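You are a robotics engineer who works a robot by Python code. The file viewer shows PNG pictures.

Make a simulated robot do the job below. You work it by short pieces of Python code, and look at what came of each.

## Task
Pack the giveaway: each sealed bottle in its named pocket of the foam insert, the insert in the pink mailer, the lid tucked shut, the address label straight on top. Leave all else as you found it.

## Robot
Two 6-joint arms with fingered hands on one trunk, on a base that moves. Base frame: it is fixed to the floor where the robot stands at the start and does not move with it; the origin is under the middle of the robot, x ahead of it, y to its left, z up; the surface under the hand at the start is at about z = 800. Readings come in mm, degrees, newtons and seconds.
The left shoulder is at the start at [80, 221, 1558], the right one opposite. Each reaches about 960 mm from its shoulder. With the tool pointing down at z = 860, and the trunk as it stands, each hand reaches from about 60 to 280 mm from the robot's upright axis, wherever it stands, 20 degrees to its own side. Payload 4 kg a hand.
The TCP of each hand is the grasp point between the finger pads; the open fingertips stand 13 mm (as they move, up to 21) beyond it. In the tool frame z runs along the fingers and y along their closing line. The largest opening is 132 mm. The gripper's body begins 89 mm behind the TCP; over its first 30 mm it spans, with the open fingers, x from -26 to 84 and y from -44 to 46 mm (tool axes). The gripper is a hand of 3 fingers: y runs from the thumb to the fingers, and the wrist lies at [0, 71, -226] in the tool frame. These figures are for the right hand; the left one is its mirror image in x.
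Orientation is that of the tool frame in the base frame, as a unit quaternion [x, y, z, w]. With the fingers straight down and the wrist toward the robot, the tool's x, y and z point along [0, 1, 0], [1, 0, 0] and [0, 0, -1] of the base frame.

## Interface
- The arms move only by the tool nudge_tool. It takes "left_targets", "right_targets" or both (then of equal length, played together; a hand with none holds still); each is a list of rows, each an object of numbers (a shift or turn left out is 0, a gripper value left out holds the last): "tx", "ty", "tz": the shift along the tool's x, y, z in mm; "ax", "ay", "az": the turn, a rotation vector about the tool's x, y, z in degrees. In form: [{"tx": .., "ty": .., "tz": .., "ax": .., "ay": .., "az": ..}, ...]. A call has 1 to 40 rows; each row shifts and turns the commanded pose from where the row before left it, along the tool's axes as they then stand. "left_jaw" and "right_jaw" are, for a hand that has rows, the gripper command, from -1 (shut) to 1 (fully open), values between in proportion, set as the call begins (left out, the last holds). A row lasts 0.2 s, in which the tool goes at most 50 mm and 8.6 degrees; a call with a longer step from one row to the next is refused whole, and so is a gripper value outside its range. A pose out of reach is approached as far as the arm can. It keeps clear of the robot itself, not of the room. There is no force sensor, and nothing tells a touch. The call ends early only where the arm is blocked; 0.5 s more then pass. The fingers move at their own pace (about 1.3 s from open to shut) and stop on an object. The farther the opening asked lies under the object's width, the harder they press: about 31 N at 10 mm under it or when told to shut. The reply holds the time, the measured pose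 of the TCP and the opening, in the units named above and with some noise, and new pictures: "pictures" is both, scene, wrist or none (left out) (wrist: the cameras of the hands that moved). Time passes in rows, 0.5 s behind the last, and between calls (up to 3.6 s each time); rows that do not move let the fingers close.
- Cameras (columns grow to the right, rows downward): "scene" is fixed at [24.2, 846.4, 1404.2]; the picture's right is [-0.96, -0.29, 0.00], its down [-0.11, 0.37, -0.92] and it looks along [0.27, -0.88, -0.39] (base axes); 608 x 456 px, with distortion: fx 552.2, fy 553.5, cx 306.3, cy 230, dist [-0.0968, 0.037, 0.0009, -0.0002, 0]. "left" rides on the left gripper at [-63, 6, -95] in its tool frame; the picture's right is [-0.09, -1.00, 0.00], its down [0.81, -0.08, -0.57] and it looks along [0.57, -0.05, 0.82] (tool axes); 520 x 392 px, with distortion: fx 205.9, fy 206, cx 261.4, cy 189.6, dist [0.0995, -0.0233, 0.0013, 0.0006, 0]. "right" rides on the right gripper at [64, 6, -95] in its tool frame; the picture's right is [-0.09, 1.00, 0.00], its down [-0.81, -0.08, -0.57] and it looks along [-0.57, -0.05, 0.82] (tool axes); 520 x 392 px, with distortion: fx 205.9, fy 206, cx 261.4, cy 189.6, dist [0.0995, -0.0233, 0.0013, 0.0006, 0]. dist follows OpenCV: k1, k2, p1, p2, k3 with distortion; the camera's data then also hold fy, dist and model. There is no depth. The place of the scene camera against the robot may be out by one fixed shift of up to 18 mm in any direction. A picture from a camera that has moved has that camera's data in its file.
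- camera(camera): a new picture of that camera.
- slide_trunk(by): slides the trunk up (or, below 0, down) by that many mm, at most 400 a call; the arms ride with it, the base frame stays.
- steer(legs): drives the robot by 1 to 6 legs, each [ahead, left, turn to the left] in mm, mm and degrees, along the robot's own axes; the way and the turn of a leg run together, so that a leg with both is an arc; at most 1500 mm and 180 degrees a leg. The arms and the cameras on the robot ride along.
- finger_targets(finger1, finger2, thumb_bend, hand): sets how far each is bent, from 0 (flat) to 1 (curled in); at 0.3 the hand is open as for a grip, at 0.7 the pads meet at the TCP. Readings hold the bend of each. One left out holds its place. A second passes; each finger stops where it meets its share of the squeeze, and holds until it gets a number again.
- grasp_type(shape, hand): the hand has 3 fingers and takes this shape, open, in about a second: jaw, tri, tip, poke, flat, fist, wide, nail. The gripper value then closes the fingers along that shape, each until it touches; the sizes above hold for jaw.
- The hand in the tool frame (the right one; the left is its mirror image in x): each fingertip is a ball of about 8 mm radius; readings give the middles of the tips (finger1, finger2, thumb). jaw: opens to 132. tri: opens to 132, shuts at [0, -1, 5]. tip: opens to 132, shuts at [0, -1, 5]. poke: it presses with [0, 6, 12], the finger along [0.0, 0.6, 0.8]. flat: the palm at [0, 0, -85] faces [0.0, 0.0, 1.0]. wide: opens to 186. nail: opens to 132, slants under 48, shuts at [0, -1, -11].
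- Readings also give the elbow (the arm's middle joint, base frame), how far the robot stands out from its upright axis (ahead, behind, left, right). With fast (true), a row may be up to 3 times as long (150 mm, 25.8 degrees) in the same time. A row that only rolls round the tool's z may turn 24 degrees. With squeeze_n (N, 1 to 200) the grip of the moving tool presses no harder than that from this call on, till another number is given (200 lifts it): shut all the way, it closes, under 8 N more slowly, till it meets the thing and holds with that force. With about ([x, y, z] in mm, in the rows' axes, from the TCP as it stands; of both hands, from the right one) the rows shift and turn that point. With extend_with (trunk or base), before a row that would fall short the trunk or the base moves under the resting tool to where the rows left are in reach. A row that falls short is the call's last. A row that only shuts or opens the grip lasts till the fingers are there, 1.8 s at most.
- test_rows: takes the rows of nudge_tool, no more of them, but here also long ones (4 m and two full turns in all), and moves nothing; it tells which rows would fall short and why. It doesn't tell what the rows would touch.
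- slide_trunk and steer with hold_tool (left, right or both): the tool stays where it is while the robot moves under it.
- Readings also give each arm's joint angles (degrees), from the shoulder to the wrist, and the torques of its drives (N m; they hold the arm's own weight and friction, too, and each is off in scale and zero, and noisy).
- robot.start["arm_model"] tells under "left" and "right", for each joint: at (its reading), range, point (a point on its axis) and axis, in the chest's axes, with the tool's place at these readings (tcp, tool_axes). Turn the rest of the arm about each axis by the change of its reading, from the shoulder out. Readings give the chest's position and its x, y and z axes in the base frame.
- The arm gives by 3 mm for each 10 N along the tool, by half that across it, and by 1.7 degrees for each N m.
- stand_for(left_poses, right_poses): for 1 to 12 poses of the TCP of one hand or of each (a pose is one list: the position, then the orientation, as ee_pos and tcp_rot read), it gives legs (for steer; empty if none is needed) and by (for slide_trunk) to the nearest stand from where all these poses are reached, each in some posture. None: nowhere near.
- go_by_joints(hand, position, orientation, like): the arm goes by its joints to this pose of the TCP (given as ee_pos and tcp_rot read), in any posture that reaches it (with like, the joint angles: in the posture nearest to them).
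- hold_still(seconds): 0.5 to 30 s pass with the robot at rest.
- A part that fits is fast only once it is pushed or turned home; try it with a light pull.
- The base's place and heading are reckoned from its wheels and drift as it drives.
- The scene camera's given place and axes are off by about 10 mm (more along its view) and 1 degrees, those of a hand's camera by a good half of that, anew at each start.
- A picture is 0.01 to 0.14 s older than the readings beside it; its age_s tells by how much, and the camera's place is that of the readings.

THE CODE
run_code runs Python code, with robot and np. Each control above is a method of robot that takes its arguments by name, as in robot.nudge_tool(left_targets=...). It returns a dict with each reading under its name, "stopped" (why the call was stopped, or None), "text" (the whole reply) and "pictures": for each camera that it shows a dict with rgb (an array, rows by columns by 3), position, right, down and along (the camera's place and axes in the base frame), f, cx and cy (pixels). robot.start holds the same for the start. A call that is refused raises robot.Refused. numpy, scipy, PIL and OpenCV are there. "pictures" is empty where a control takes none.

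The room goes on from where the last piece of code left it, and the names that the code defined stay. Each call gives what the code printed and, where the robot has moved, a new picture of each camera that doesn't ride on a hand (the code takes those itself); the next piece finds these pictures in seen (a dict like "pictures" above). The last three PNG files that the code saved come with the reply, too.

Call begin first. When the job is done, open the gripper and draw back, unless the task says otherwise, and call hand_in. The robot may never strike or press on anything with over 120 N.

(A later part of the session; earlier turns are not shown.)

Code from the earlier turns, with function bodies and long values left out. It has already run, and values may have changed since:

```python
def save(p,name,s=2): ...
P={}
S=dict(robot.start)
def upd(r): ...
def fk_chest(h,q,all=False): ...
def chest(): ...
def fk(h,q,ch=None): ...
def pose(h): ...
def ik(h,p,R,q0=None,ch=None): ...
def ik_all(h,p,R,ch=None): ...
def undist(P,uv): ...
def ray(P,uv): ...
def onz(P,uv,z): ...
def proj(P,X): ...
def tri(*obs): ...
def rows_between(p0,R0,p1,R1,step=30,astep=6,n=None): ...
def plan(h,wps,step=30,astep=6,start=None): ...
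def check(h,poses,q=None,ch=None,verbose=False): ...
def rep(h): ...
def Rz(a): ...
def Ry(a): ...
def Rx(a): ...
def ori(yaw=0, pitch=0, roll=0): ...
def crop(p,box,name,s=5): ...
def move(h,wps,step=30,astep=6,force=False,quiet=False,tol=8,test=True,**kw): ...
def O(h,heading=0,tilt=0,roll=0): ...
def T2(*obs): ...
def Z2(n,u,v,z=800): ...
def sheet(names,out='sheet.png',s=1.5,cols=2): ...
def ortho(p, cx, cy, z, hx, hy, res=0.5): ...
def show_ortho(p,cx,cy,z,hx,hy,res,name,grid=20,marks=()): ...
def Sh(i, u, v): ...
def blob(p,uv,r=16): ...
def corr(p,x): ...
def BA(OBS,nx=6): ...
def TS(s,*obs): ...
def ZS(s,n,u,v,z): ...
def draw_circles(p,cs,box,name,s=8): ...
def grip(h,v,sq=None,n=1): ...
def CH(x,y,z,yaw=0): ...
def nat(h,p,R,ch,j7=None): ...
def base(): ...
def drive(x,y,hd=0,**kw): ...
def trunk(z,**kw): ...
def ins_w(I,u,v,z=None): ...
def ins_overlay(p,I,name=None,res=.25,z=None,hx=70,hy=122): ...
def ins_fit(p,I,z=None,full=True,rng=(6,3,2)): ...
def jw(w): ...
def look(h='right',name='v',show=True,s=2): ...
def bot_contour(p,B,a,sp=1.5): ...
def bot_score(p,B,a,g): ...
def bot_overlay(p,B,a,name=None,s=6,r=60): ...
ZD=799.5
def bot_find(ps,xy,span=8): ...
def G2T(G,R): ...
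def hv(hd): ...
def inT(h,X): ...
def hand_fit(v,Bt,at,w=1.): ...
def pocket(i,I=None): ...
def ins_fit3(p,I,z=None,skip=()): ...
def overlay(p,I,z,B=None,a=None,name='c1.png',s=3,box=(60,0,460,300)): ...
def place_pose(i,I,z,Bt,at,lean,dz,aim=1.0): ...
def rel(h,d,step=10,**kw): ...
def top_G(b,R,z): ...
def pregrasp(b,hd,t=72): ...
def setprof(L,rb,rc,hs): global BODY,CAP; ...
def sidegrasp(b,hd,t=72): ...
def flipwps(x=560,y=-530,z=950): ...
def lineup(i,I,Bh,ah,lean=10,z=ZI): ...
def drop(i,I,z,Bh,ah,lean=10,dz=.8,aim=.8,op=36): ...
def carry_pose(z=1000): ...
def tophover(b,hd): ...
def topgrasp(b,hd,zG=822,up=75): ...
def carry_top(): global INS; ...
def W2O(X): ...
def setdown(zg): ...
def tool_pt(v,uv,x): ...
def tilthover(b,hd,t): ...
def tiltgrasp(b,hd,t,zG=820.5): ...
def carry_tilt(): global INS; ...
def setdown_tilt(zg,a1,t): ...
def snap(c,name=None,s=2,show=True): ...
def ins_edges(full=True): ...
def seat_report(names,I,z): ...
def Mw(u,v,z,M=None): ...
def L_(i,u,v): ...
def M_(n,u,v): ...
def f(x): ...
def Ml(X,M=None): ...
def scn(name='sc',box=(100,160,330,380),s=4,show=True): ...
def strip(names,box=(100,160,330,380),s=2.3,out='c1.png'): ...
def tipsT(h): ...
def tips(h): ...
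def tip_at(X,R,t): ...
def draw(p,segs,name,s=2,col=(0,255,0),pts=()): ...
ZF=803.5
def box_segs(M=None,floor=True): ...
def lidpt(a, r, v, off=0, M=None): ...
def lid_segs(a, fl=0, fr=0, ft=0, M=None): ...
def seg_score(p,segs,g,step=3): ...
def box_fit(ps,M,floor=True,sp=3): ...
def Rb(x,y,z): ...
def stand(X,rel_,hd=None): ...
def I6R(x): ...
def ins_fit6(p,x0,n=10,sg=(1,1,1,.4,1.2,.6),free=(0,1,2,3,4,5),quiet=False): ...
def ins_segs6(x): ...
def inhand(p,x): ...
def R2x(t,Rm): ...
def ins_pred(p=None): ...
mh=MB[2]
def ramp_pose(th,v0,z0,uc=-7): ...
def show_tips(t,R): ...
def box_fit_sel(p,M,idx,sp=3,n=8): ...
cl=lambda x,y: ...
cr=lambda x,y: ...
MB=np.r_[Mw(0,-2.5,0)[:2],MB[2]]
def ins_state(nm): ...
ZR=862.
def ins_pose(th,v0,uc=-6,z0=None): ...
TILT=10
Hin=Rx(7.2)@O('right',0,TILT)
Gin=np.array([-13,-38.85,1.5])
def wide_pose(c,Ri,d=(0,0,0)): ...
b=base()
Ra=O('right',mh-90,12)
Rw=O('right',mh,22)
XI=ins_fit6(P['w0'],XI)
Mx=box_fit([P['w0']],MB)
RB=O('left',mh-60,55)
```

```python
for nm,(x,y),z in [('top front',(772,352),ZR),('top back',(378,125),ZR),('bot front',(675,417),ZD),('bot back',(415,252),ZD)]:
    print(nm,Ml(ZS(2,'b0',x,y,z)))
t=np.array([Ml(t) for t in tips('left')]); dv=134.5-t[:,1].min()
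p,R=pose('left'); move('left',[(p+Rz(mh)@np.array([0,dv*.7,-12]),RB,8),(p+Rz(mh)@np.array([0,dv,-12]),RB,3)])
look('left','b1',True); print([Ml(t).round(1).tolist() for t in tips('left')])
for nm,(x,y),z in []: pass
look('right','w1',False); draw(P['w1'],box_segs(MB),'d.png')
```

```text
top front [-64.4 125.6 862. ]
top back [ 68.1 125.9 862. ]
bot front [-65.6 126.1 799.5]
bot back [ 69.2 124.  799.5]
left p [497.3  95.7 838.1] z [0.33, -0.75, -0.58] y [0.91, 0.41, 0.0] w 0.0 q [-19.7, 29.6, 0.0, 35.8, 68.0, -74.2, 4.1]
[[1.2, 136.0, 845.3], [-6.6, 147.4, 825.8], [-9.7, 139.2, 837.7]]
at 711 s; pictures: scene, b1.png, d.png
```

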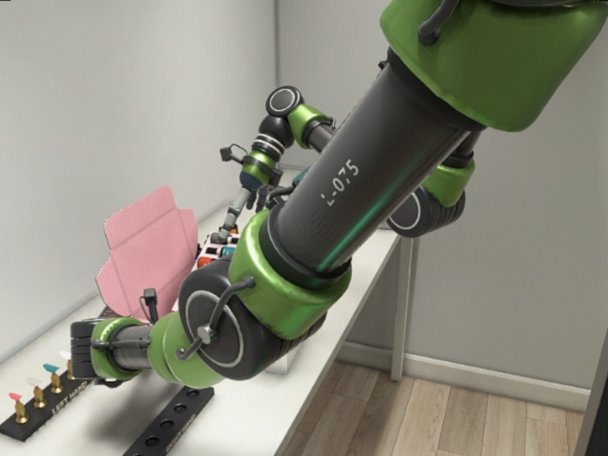

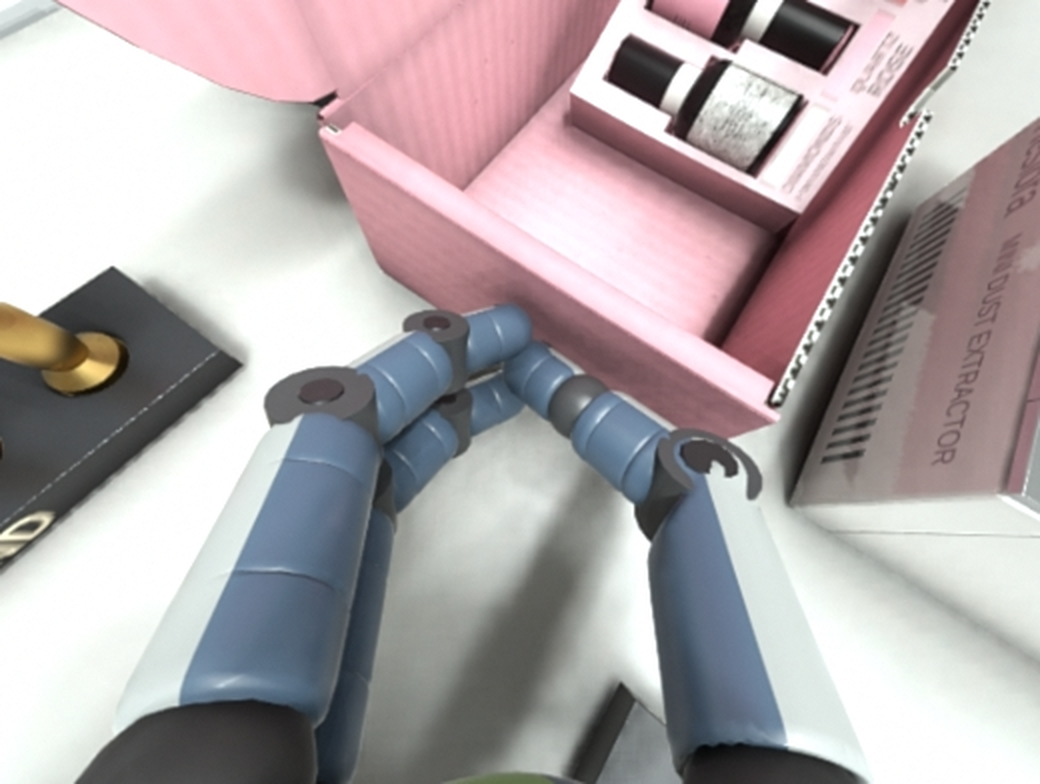

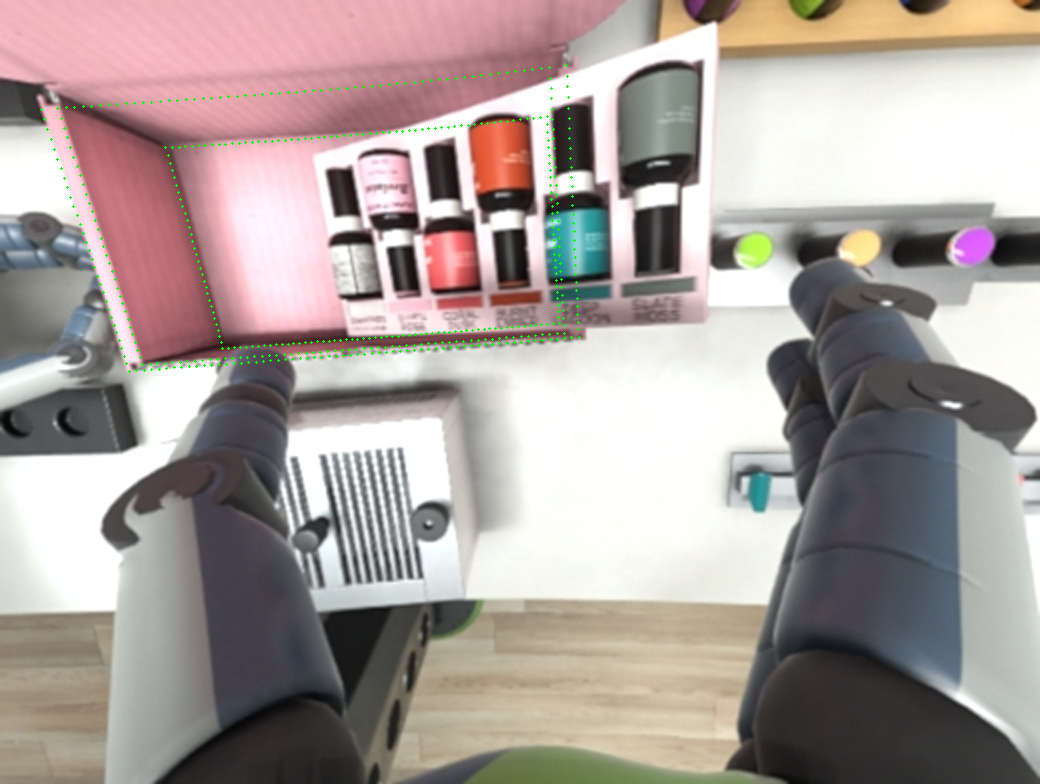

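```python
print(grip('right',0.535,n=3))
c,Ri=XI[:3],I6R(XI)
t,R=wide_pose(c,Ri,(0,-1.5,45)); t2,R2=wide_pose(c,Ri,(0,-1.5,22))
move('right',[(t,R,12,5),(t2,R2,8)])
def tipsI(x,h='right'): return [(I6R(x).T@(t-x[:3])).round(1).tolist() for t in tips(h)]
look('right','w2',False); XI=ins_fit6(P['w2'],XI); print(tipsI(XI),Ml(XI[:3]))
draw(P['w2'],ins_segs6(XI),'d.png')
```

```text
141.8
right p [ 459.9 -146.6  910.2] z [0.13, -0.3, -0.94] y [-0.1, -0.95, 0.29] w 141.8 q [19.9, 20.9, 0.0, 80.2, 25.0, -101.7, 68.2]
ins6 [475.45, -122.99, 867.37, -6.4, -24.24, 0.43] 7.75
[[-1.0, -118.4, 17.7], [-25.4, -117.4, 14.1], [-14.6, 40.4, 37.5]] [ -5.6 -77.4 867.4]
at 716 s; pictures: scene, d.png
```

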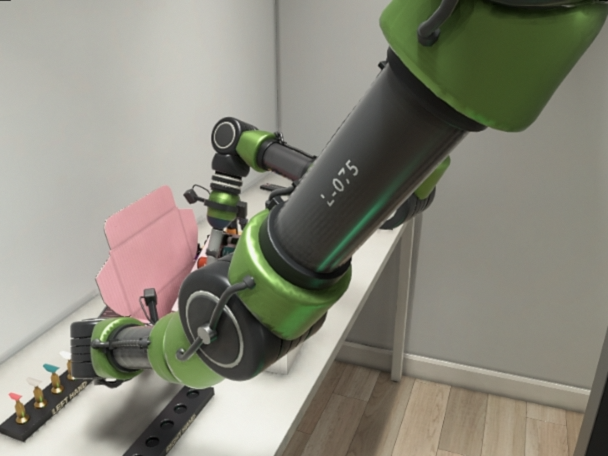

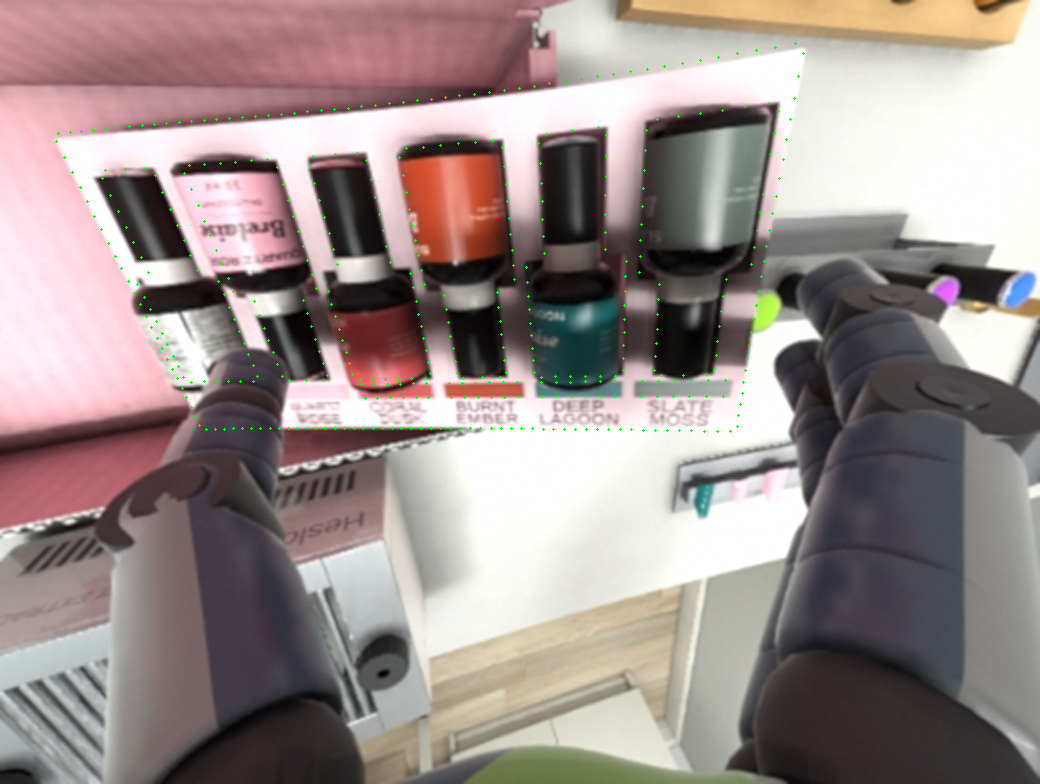

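```python
Ri=I6R(XI)
rel('right',Ri@np.array([0.5,-1.5,-17.]),6)
look('right','w3',False); XI=ins_fit6(P['w3'],XI,n=6); T=np.array(tipsI(XI)); print(T.tolist(),Ml(XI[:3]))
d=np.array([-13.5,38.5,13.2])-T[2]; print(d)
rel('right',Ri@d,3)
look('right','w4',True); XI=ins_fit6(P['w4'],XI,n=6); print(tipsI(XI),Ml(XI[:3]))
snap('left','b2')
```

```text
right p [ 460.4 -154.4  896.4] z [0.14, -0.3, -0.94] y [-0.1, -0.95, 0.29] w 141.8 q [20.7, 21.4, 0.0, 77.1, 24.8, -99.7, 66.3]
ins6 [475.92, -123.13, 867.96, -6.57, -24.24, 0.32] 7.37
[[0.6, -120.8, 1.5], [-23.8, -119.8, -2.1], [-13.4, 38.0, 21.3]] [ -5.1 -77.5 868. ]
[-0.1  0.5 -8.1]
right p [ 458.8 -156.7  889.4] z [0.14, -0.3, -0.94] y [-0.1, -0.95, 0.29] w 141.8 q [21.0, 21.5, 0.0, 75.7, 24.7, -98.6, 65.6]
ins6 [474.4, -121.92, 867.56, -6.67, -24.34, 0.42] 7.35
[[1.2, -120.3, -6.1], [-23.2, -119.4, -9.8], [-13.4, 38.4, 13.9]] [ -6.8 -76.4 867.6]
at 727 s; pictures: scene, w4.png, b2.png
```

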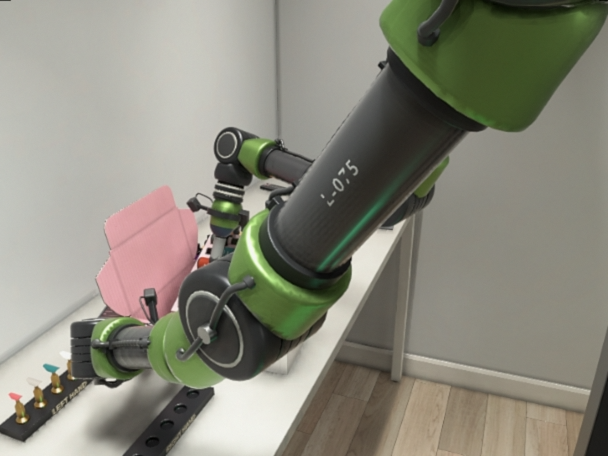

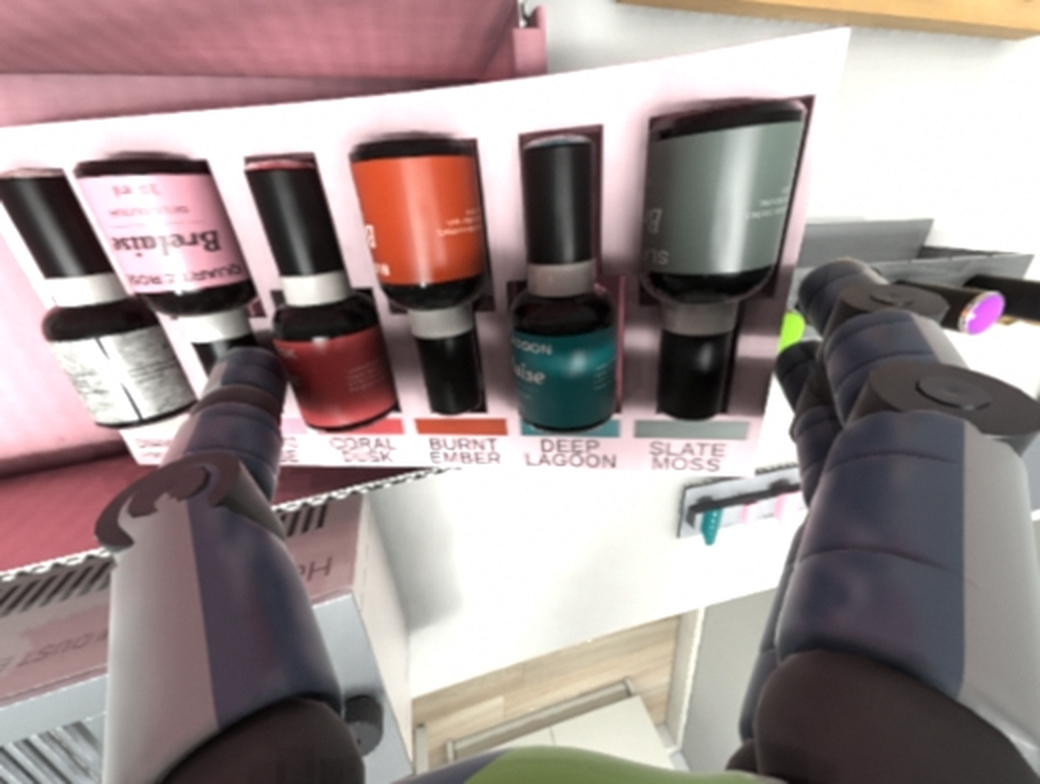

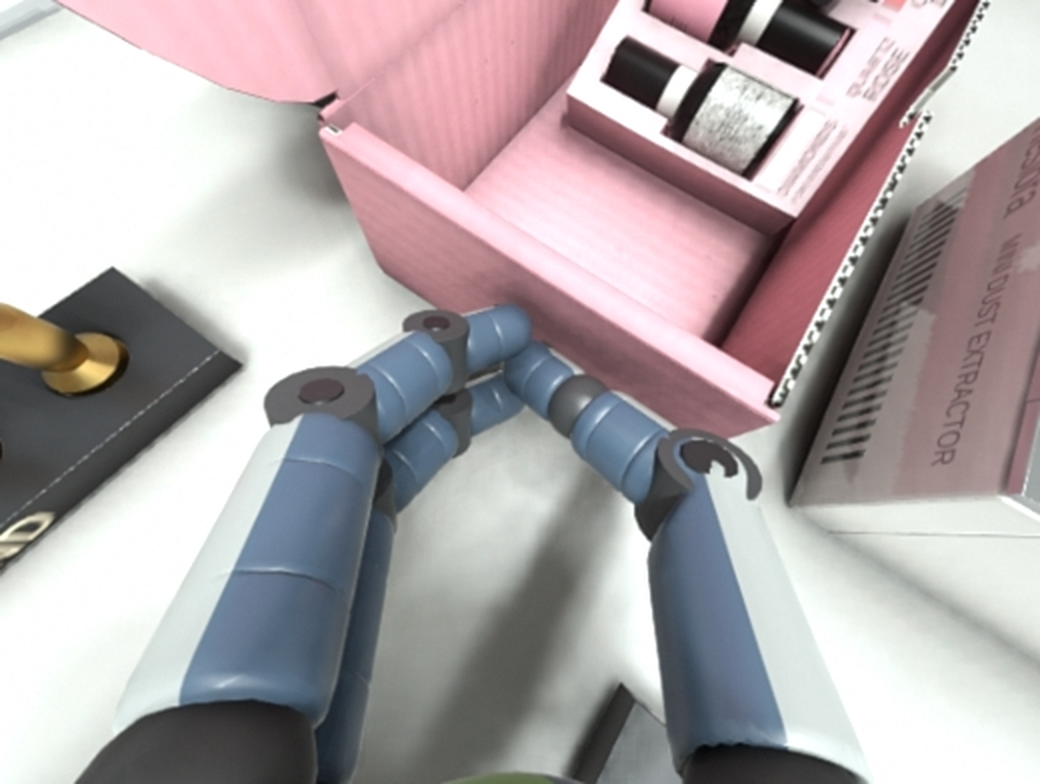

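```python
print(grip('right',0.30,sq=5,n=6),tipsT('right').round(1).tolist())
look('right','w5',False); XI=ins_fit6(P['w5'],XI,n=6); print(tipsI(XI),Ml(XI[:3]))
print(grip('right',0.28,sq=11,n=4),tipsT('right').round(1).tolist())
look('right','w6',False); XI=ins_fit6(P['w6'],XI,n=6); print(tipsI(XI),Ml(XI[:3]))
strip(['w4','w5','w6'],(60,50,240,260),3)
save(P['w6'],'d.png',2)
```

```text
128.8 [[12.1, 74.1, 5.6], [-12.4, 74.7, 4.6], [0.4, -76.4, 3.3]]
ins6 [474.62, -122.37, 867.59, -6.7, -24.3, 0.49] 7.18
[[1.7, -113.8, -8.0], [-22.6, -114.1, -11.5], [-11.7, 35.3, 11.7]] [ -6.5 -76.9 867.6]
128.3 [[11.5, 72.2, 4.8], [-12.1, 73.3, 4.5], [-0.6, -75.1, 3.1]]
ins6 [475.62, -122.32, 867.41, -6.74, -24.17, 0.51] 7.15
[[1.1, -112.1, -7.1], [-22.2, -112.9, -11.2], [-12.7, 33.8, 11.8]] [ -5.5 -76.7 867.4]
at 745 s; pictures: scene, c1.png, d.png
```

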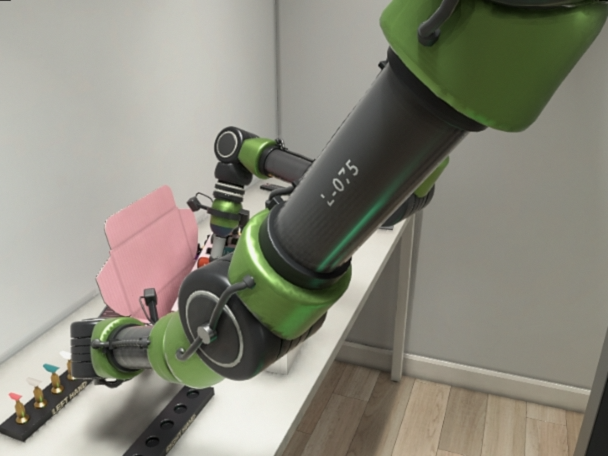

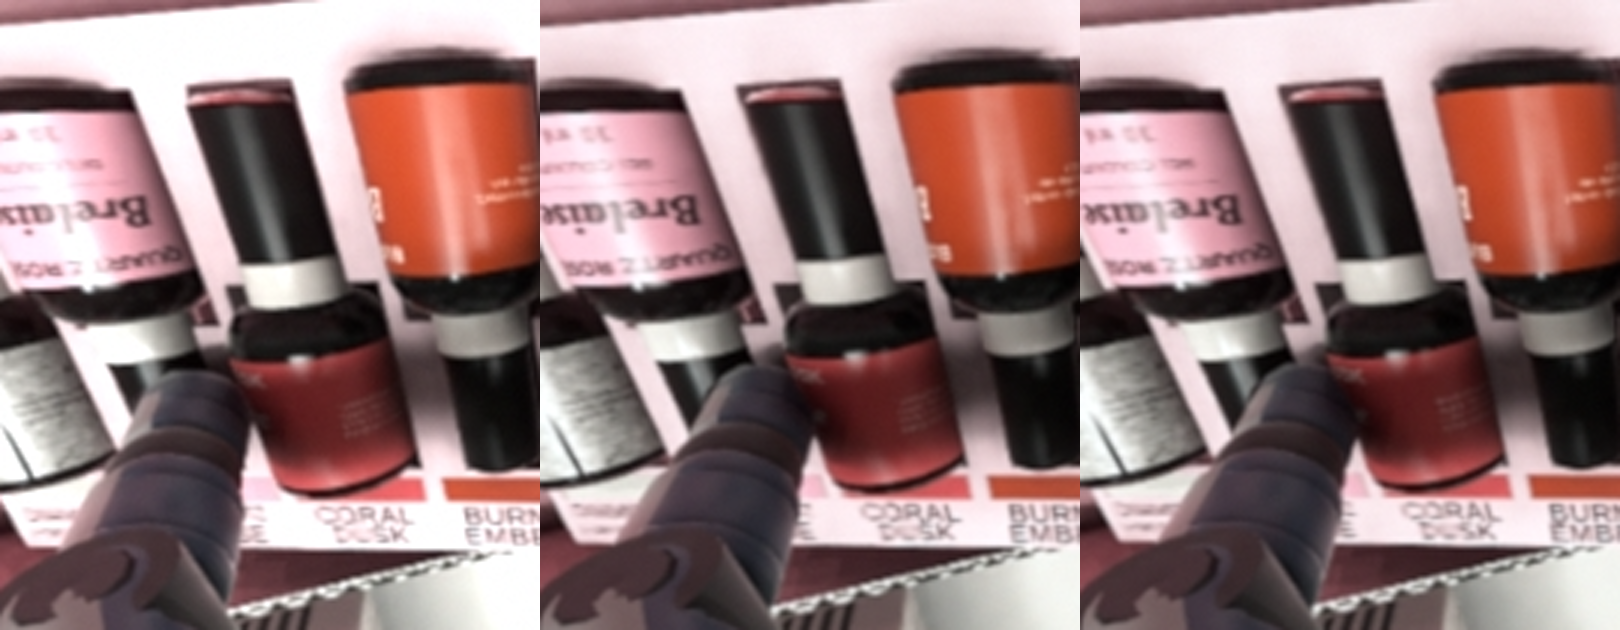

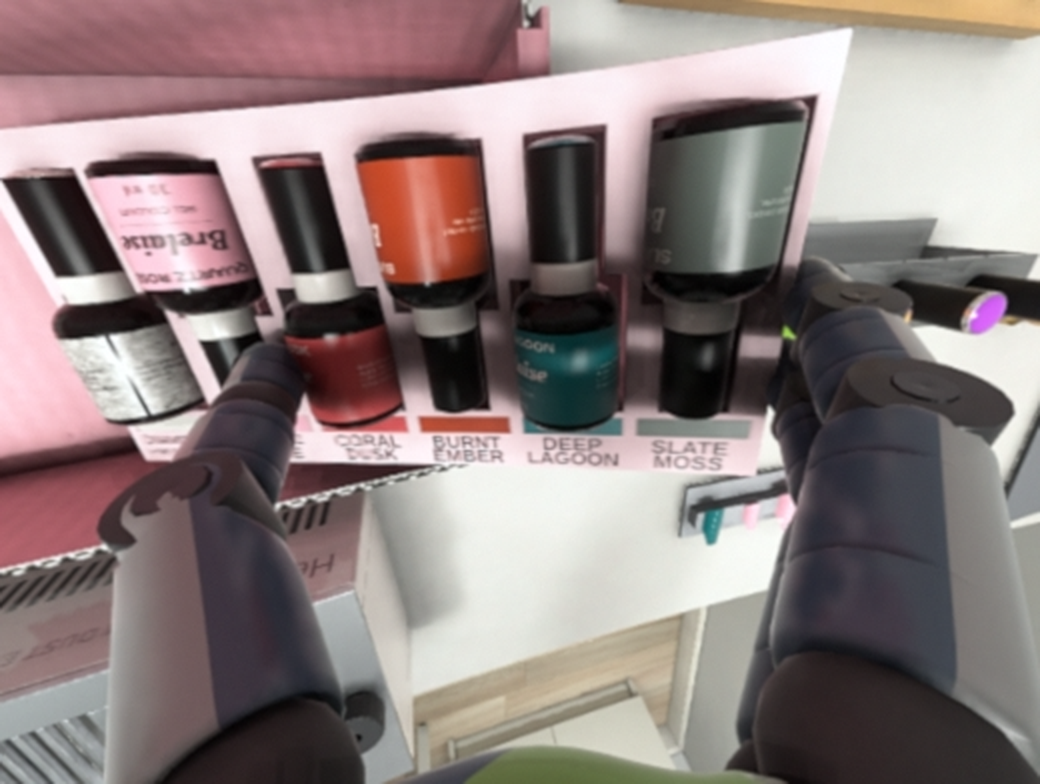

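```python
HT,HR=inhand(P['w6'],XI)
def low_of(x): return Ml(x[:3]+I6R(x)@np.array([0,106,-22.5]))
lo=low_of(XI); print(lo,XI[3]-mh,XI[5])
Z0=lo[2]; U0=lo[0]; YAW=XI[3]; ROLL=XI[5]
def rp(th,v0,dz=0,uc=None):
    Ri=Rz(YAW)@Rx(-th)@Ry(ROLL); c=Mw(U0 if uc is None else uc,v0,Z0+dz)+Ri@np.array([0,-106,22.5])
    Rt=Ri@HR.T; return c-Rt@HT,Rt
def st(nm):
    look('right',nm,False); xp=ins_pred(P[nm]); x=ins_fit6(P[nm],xp,quiet=True,n=6,sg=(.7,.7,.7,.3,.8,.4)); d=x-xp
    Ri=I6R(x); lo=low_of(x); th=-x[4]
    hb=Ml(x[:3]+Ri@np.array([0,-106,-22.5]))
    print(nm,'ang',(x[3:]-[mh,0,0]).round(1),'low',lo.round(1),'high bottom',hb.round(1),'rim %.1f'%(lo[2]+(lo[1]+118)*np.tan(np.radians(th))),'d',d.round(1),'tipsI',tipsI(x),'w',S['right_grip_width']); return x
t,R=rp(26.2,lo[1])
move('right',[(t,R,2,.7)])
XI=st('w7'); snap('left','b3',show=False)
sheet(['w7','b3'])
```

```text
[ -5.2  10.8 803.5] -0.3507973935552471 0.5108344411002486
right p [ 459.3 -155.   894.6] z [0.13, -0.32, -0.94] y [-0.1, -0.94, 0.31] w 128.2 q [20.2, 21.1, 0.0, 76.9, 23.6, -98.8, 66.2]
w7 ang [ -0.1 -25.7   0.3] low [ -5.8   9.4 803.7] high bottom [  -6.3 -181.6  895.8] rim 865.1 d [ 0.1  0.  -0.2  0.   0.1 -0.3] tipsI [[0.9, -112.3, -6.8], [-22.3, -113.1, -10.7], [-12.6, 35.0, 12.7]] w 128.2
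at 751 s; pictures: scene, sheet.png
```

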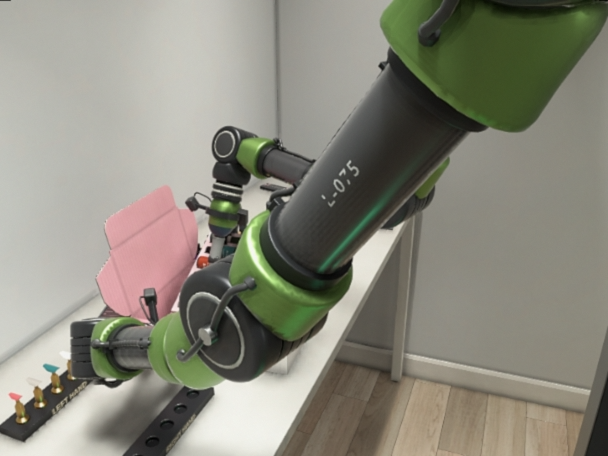

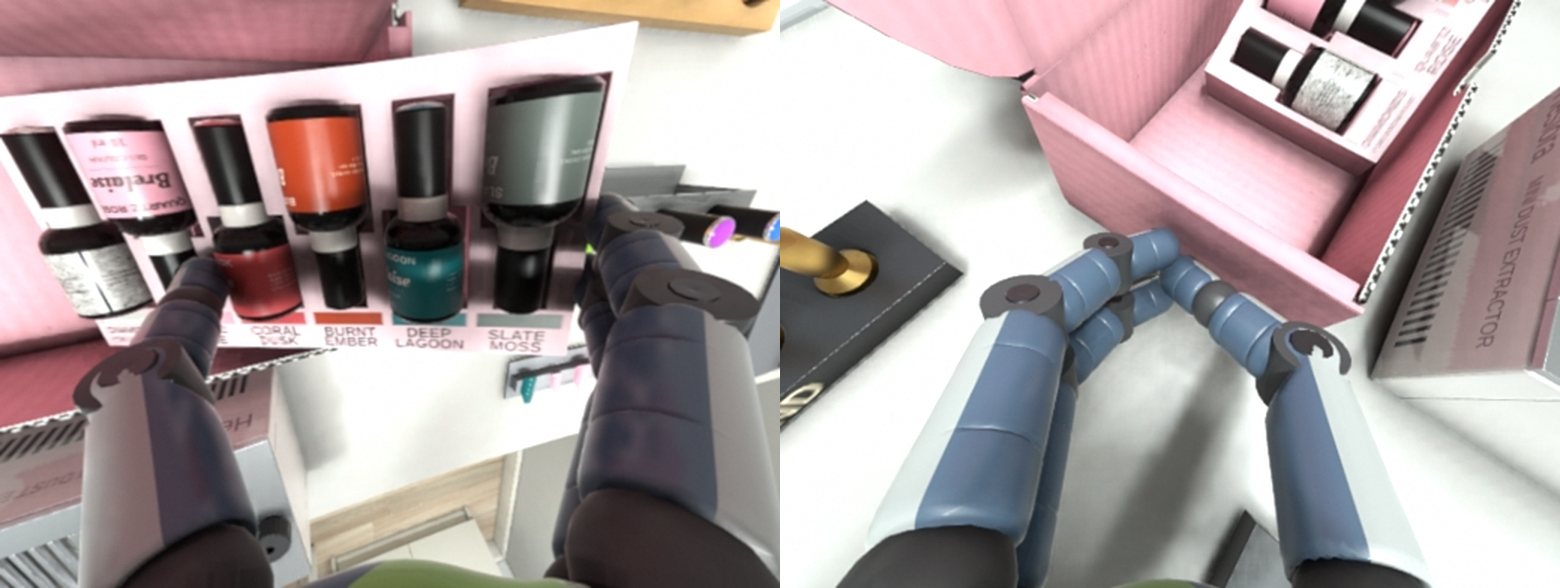

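```python
thv=lambda v0:np.degrees(np.arctan((866.5-803.5)/(v0+118)))
move('right',[(*rp(thv(v),v,0.4),4,1) for v in (20,30,42)])
XI=st('w8'); snap('left','b4',show=False)
sheet(['w8','b4'])
```

```text
right p [ 463.  -130.   885.2] z [0.14, -0.26, -0.96] y [-0.11, -0.96, 0.25] w 128.6 q [19.3, 20.5, 0.0, 76.3, 27.5, -98.0, 67.9]
w8 ang [ -0.9 -21.7   0.3] low [ -3.3  39.  804.4] high bottom [  -6.6 -157.9  882.8] rim 866.9 d [ 0.4 -1.2 -0.2 -0.3  0.1  0. ] tipsI [[1.6, -114.6, -7.1], [-22.4, -113.1, -9.9], [-12.8, 33.7, 12.6]] w 128.6
at 759 s; pictures: scene, sheet.png
```

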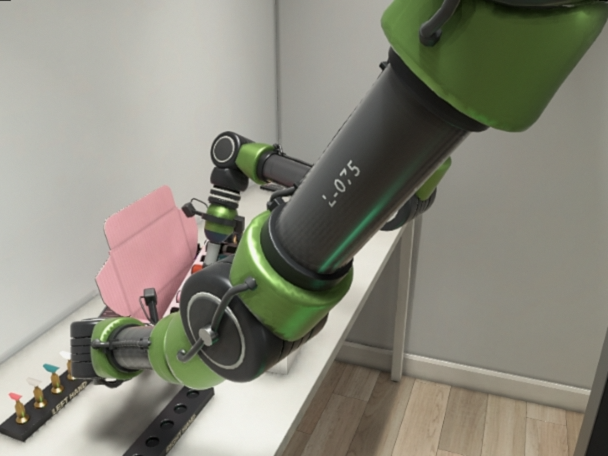

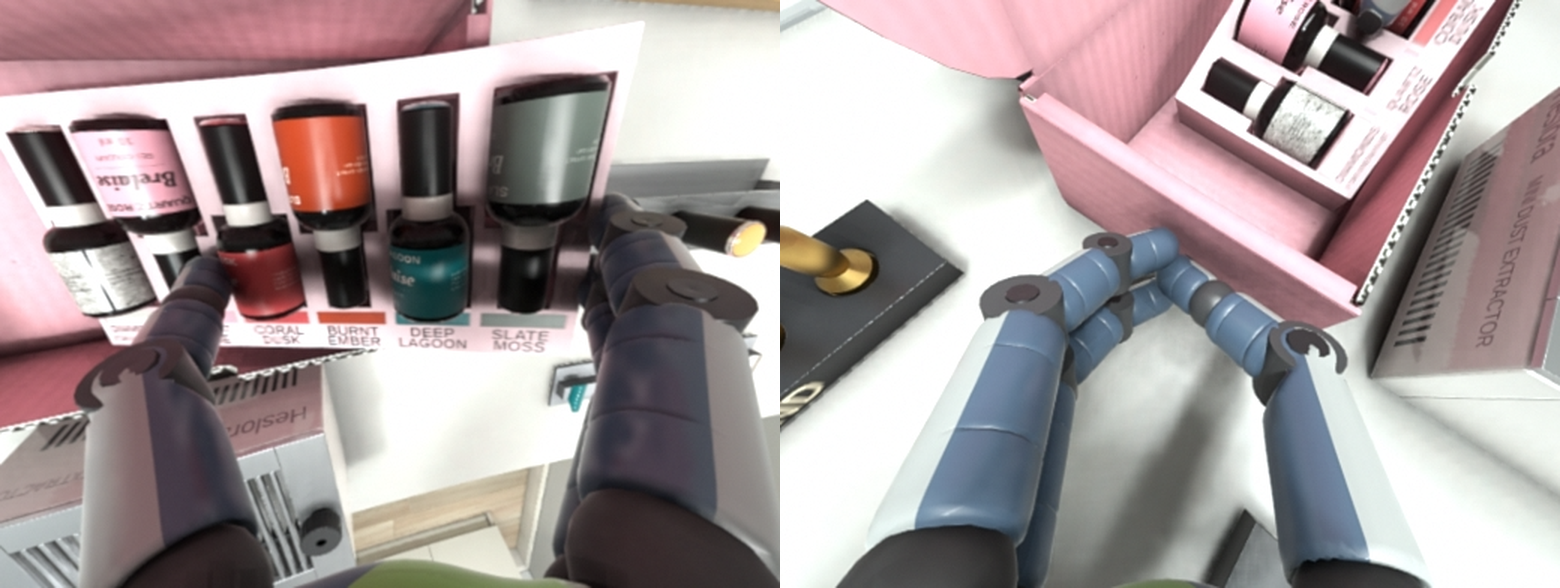

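```python
HT,HR=inhand(P['w8'],XI); YAW=mh-.3; U0=-4
move('right',[(*rp(max(thv(v),17.8),v,0.6),4,1) for v in (55,70,80)])
XI=st('w9'); snap('left','b5',show=False)
d=XI-ins_pred(P['w9'])
if abs(d[2])<1.5 and abs(d[4])<.8:
    move('right',[(*rp(17.5,v,0.6),4,1) for v in (92,104)])
    XI=st('w10'); snap('left','b6',show=False)
    sheet(['w9','b5','w10','b6'])
else: sheet(['w9','b5'])
```

```text
right p [467.9 -93.3 874.9] z [0.15, -0.18, -0.97] y [-0.1, -0.98, 0.17] w 127.0 q [17.3, 19.6, 0.0, 75.7, 31.4, -97.3, 69.4]
w9 ang [ -0.1 -17.    0.3] low [ -5.5  82.9 803.1] high bottom [  -5.9 -119.8  865.1] rim 864.5 d [ 0.1  0.7 -0.4  0.1  0.3 -0.3] tipsI [[1.5, -112.7, -5.6], [-21.9, -112.6, -10.2], [-13.2, 33.5, 12.4]] w 127.0
right p [471.2 -71.2 875.2] z [0.15, -0.19, -0.97] y [-0.1, -0.98, 0.18] w 127.9 q [14.7, 18.5, 0.0, 77.4, 31.4, -96.3, 71.8]
w10 ang [ -0.1 -17.2   0.2] low [ -4.4 105.4 802.4] high bottom [ -4.7 -97.1 865. ] rim 871.4 d [ 0.2  1.1 -1.1  0.2  0.4 -0.3] tipsI [[1.3, -113.3, -4.8], [-22.5, -112.1, -8.7], [-13.2, 33.0, 12.8]] w 127.9
at 772 s; pictures: scene, sheet.png
```

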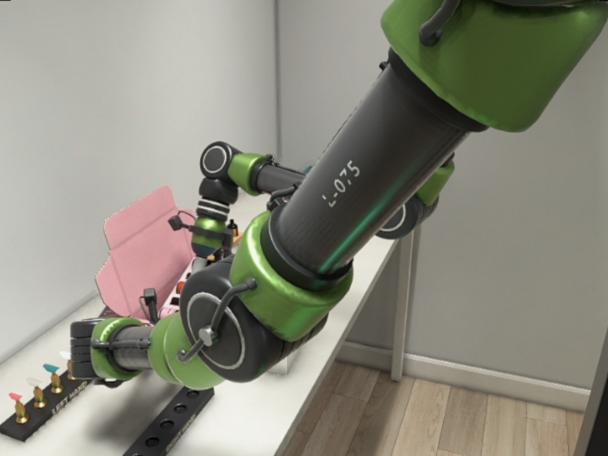

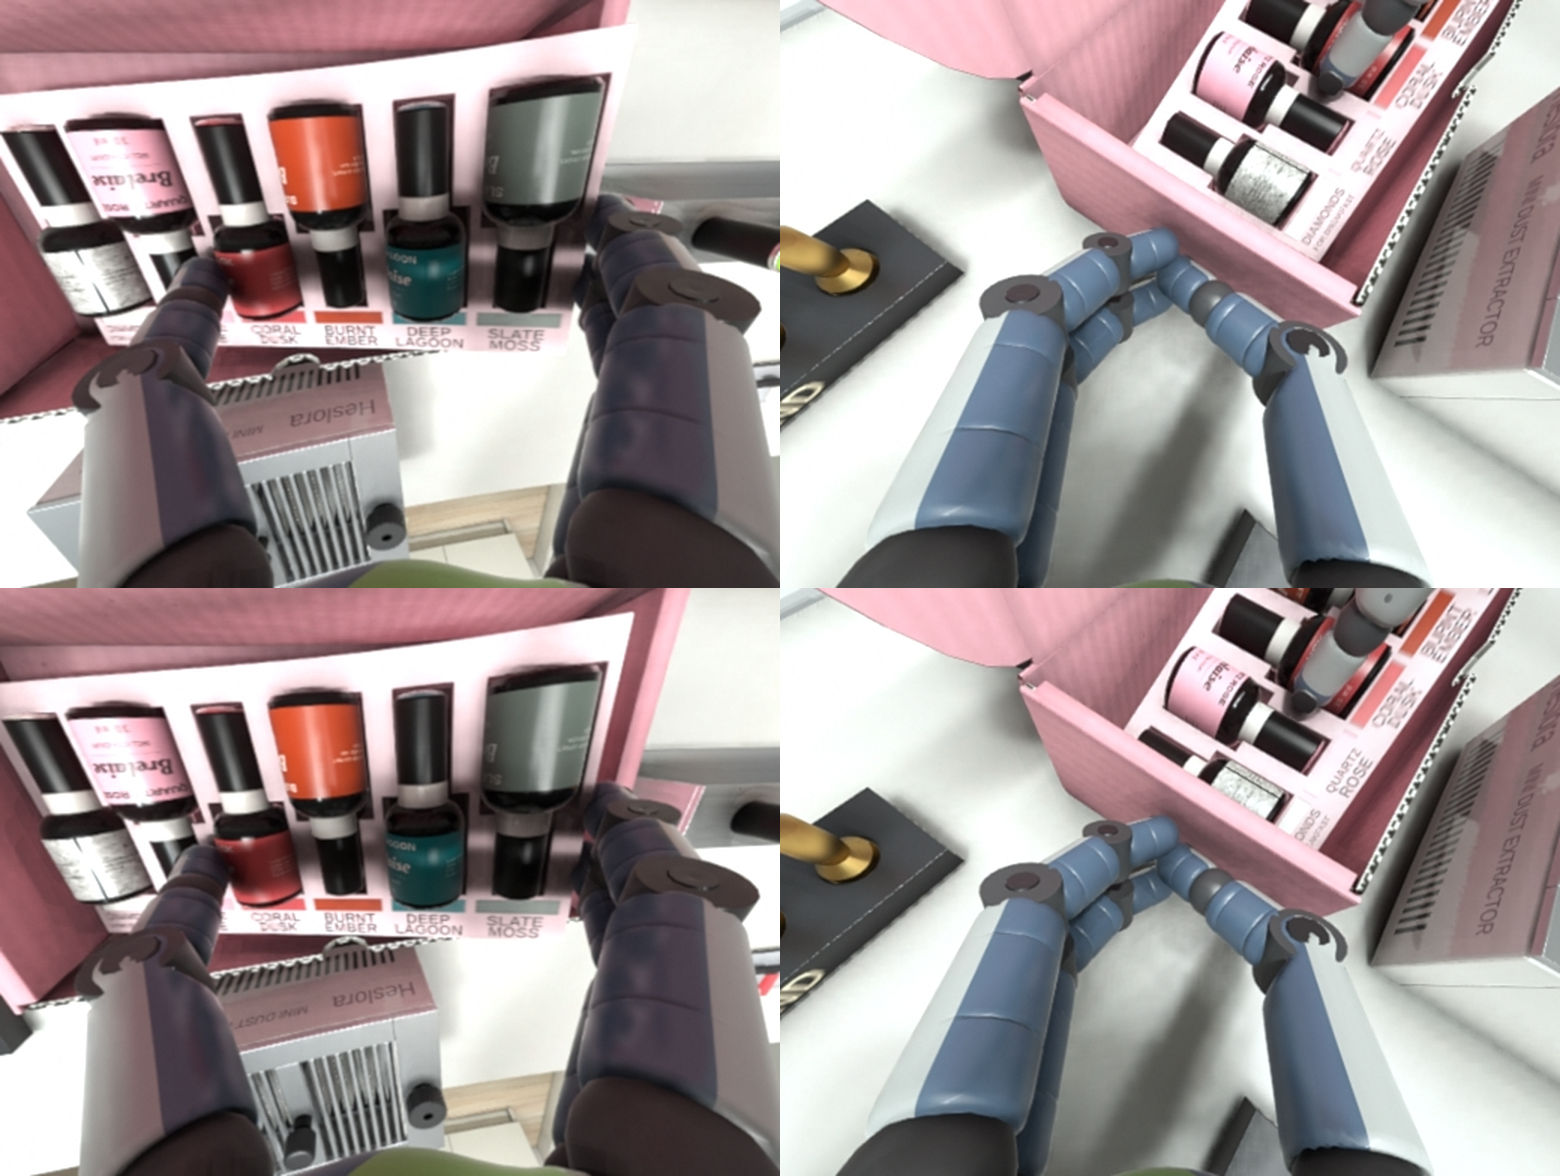

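```python
HT,HR=inhand(P['w10'],XI)
vv=lambda th:116.5-22.5*np.sin(np.radians(th))
move('right',[(*rp(th,vv(th),-0.3),6,1.6) for th in (15,10,5,2.2)],right_jaw=.27,squeeze_n=13)
XI=st('w11'); snap('left','b7',show=False)
print([Ml(t).round(1).tolist() for t in tips('right')])
sheet(['w11','b7'])
```

```text
right p [472.1 -75.  839.7] z [0.17, 0.06, -0.98] y [-0.1, -0.99, -0.08] w 128.6 q [21.1, 23.4, 0.0, 61.7, 44.3, -95.8, 63.7]
w11 ang [-0.6 -2.7  0. ] low [ -2.1 115.4 803.4] high bottom [ -4.5 -96.4 813.3] rim 814.3 d [ 0.3 -0.  -0.6 -0.5 -0.2 -0.7] tipsI [[1.9, -113.3, -4.7], [-21.9, -112.3, -8.3], [-13.7, 32.8, 13.7]] w 128.6
[[-2.6, -102.8, 831.4], [-26.4, -101.7, 827.8], [-16.6, 44.1, 843.0]]
at 781 s; pictures: scene, sheet.png
```

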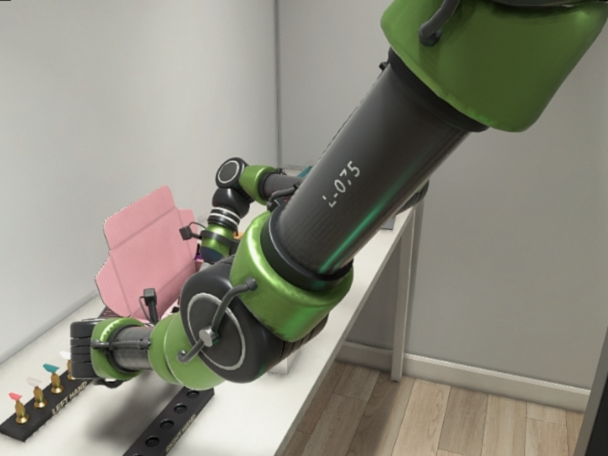

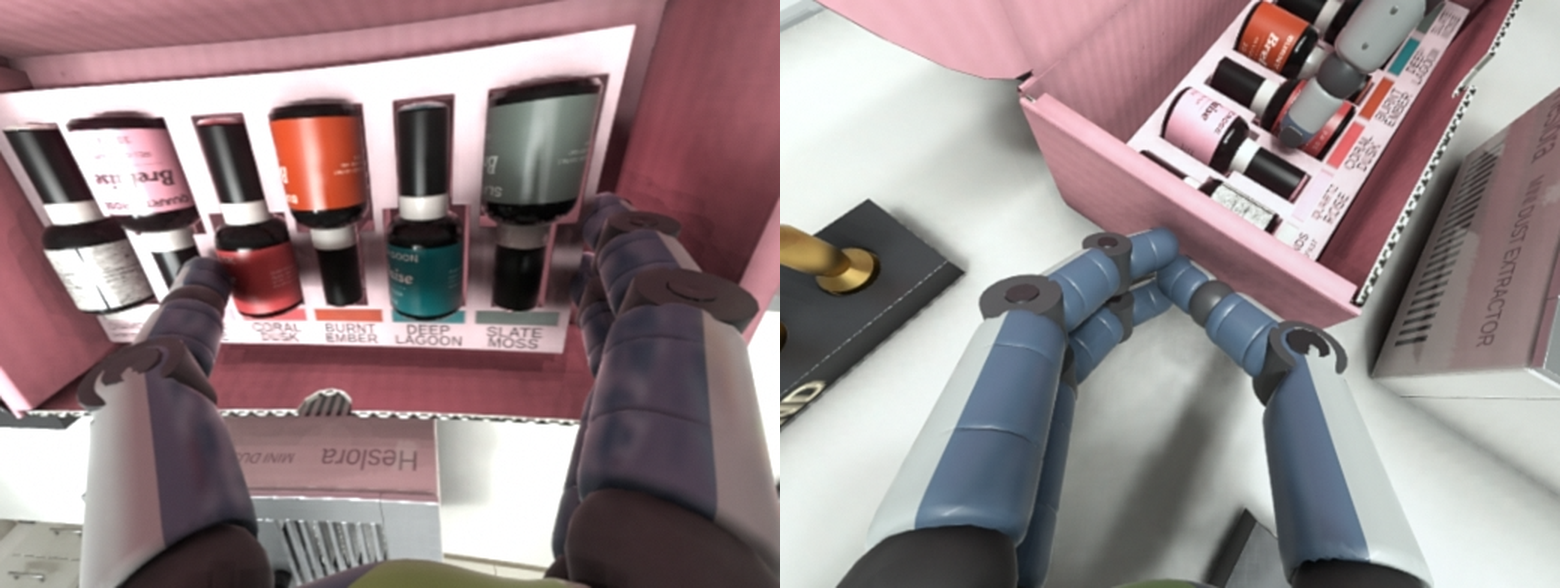

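```python
HT,HR=inhand(P['w11'],XI); YAW=mh; ROLL=0
move('right',[(*rp(2.0,115.5,0.3,uc=5.5),2,1)])
XI=st('w12')
move('right',[(*rp(-0.25,115.5,-0.3,uc=5.5),2.5,.6)])
XI=st('w13'); snap('left','b8',show=False)
print([Ml(t).round(1).tolist() for t in tips('right')])
sheet(['w13','b8'])
```

```text
right p [479.3 -76.4 837. ] z [0.17, 0.08, -0.98] y [-0.09, -0.99, -0.1] w 128.6 q [21.1, 25.8, 0.0, 57.2, 44.7, -95.4, 61.9]
w12 ang [ 0.9 -1.7 -0. ] low [  1.6 116.7 802.1] high bottom [  5.1 -95.2 808.3] rim 809.0 d [-0.9  0.2  0.   0.7  0.1  0. ] tipsI [[1.6, -112.1, -5.5], [-22.4, -112.1, -8.0], [-12.3, 32.9, 13.6]] w 128.6
right p [479.8 -77.9 833.2] z [0.18, 0.11, -0.98] y [-0.09, -0.99, -0.13] w 128.6 q [21.9, 26.9, 0.0, 54.3, 46.1, -95.3, 60.2]
w13 ang [ 0.9 -0.1  0.1] low [  2.9 116.3 802.4] high bottom [  6.3 -95.7 802.8] rim 802.8 d [-0.7  0.9 -0.4  0.7 -0.   0.2] tipsI [[1.6, -112.8, -5.5], [-22.4, -112.8, -8.0], [-12.5, 32.1, 14.0]] w 128.6
[[8.0, -102.4, 819.8], [-16.0, -102.8, 817.3], [-8.4, 42.3, 839.1]]
at 791 s; pictures: scene, sheet.png
```

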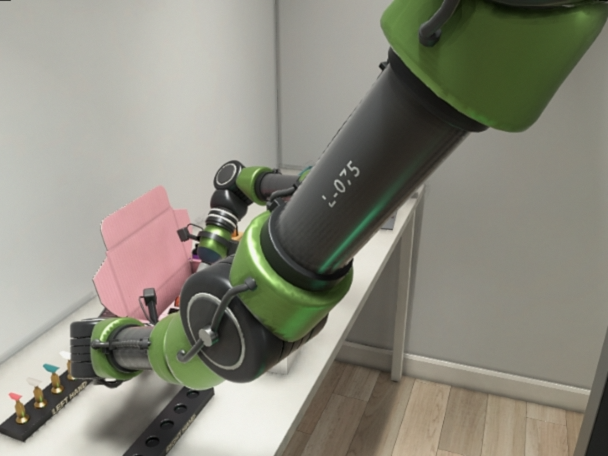

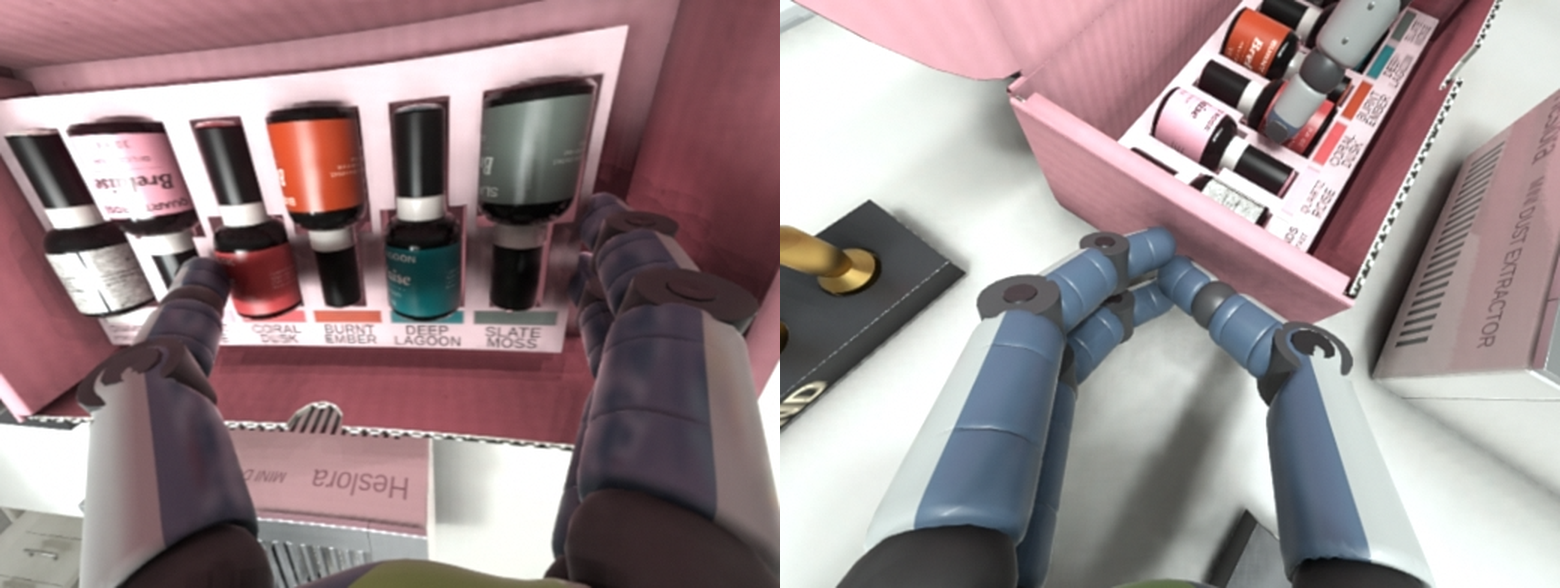

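```python
for sq in (5,1.5): print(sq,grip('right',.27,sq=sq,n=3))
rel('left',Rz(mh)@np.array([0,8,2.]),4)
print(grip('right',.455,n=3),tipsT('right').round(1).tolist())
look('right','w14',False); XI=ins_fit6(P['w14'],XI,n=6); print(tipsI(XI))
p,R=pose('right')
move('right',[(p+Rz(mh)@np.array([0,1,8.]),R,3)])
look('right','w15',False); XI=ins_fit6(P['w15'],XI,n=6); print(tipsI(XI)); snap('left','b9',show=False)
sheet(['w14','w15'])
```

```text
5 128.1
1.5 128.1
left p [498.5 104.2 840.2] z [0.33, -0.75, -0.58] y [0.92, 0.4, 0.0] w 0.0 q [-18.8, 28.3, 0.0, 38.4, 67.4, -75.5, 5.1]
137.7 [[12.3, 75.2, 4.0], [-11.9, 76.2, 4.1], [0.0, -77.9, 2.1]]
ins6 [495.98, -38.77, 824.6, -5.46, -0.07, 0.12] 8.22
[[1.3, -116.0, -2.7], [-22.6, -116.5, -7.0], [-11.3, 36.1, 14.8]]
right p [481.2 -78.1 842.1] z [0.18, 0.1, -0.98] y [-0.1, -0.99, -0.11] w 134.2 q [21.7, 26.2, 0.0, 57.1, 45.9, -95.9, 62.1]
ins6 [496.89, -37.97, 826.43, -5.34, 0.1, 0.34] 8.52
[[0.1, -118.2, 5.2], [-23.8, -116.3, -0.4], [-12.0, 35.0, 20.6]]
at 801 s; pictures: scene, sheet.png
```

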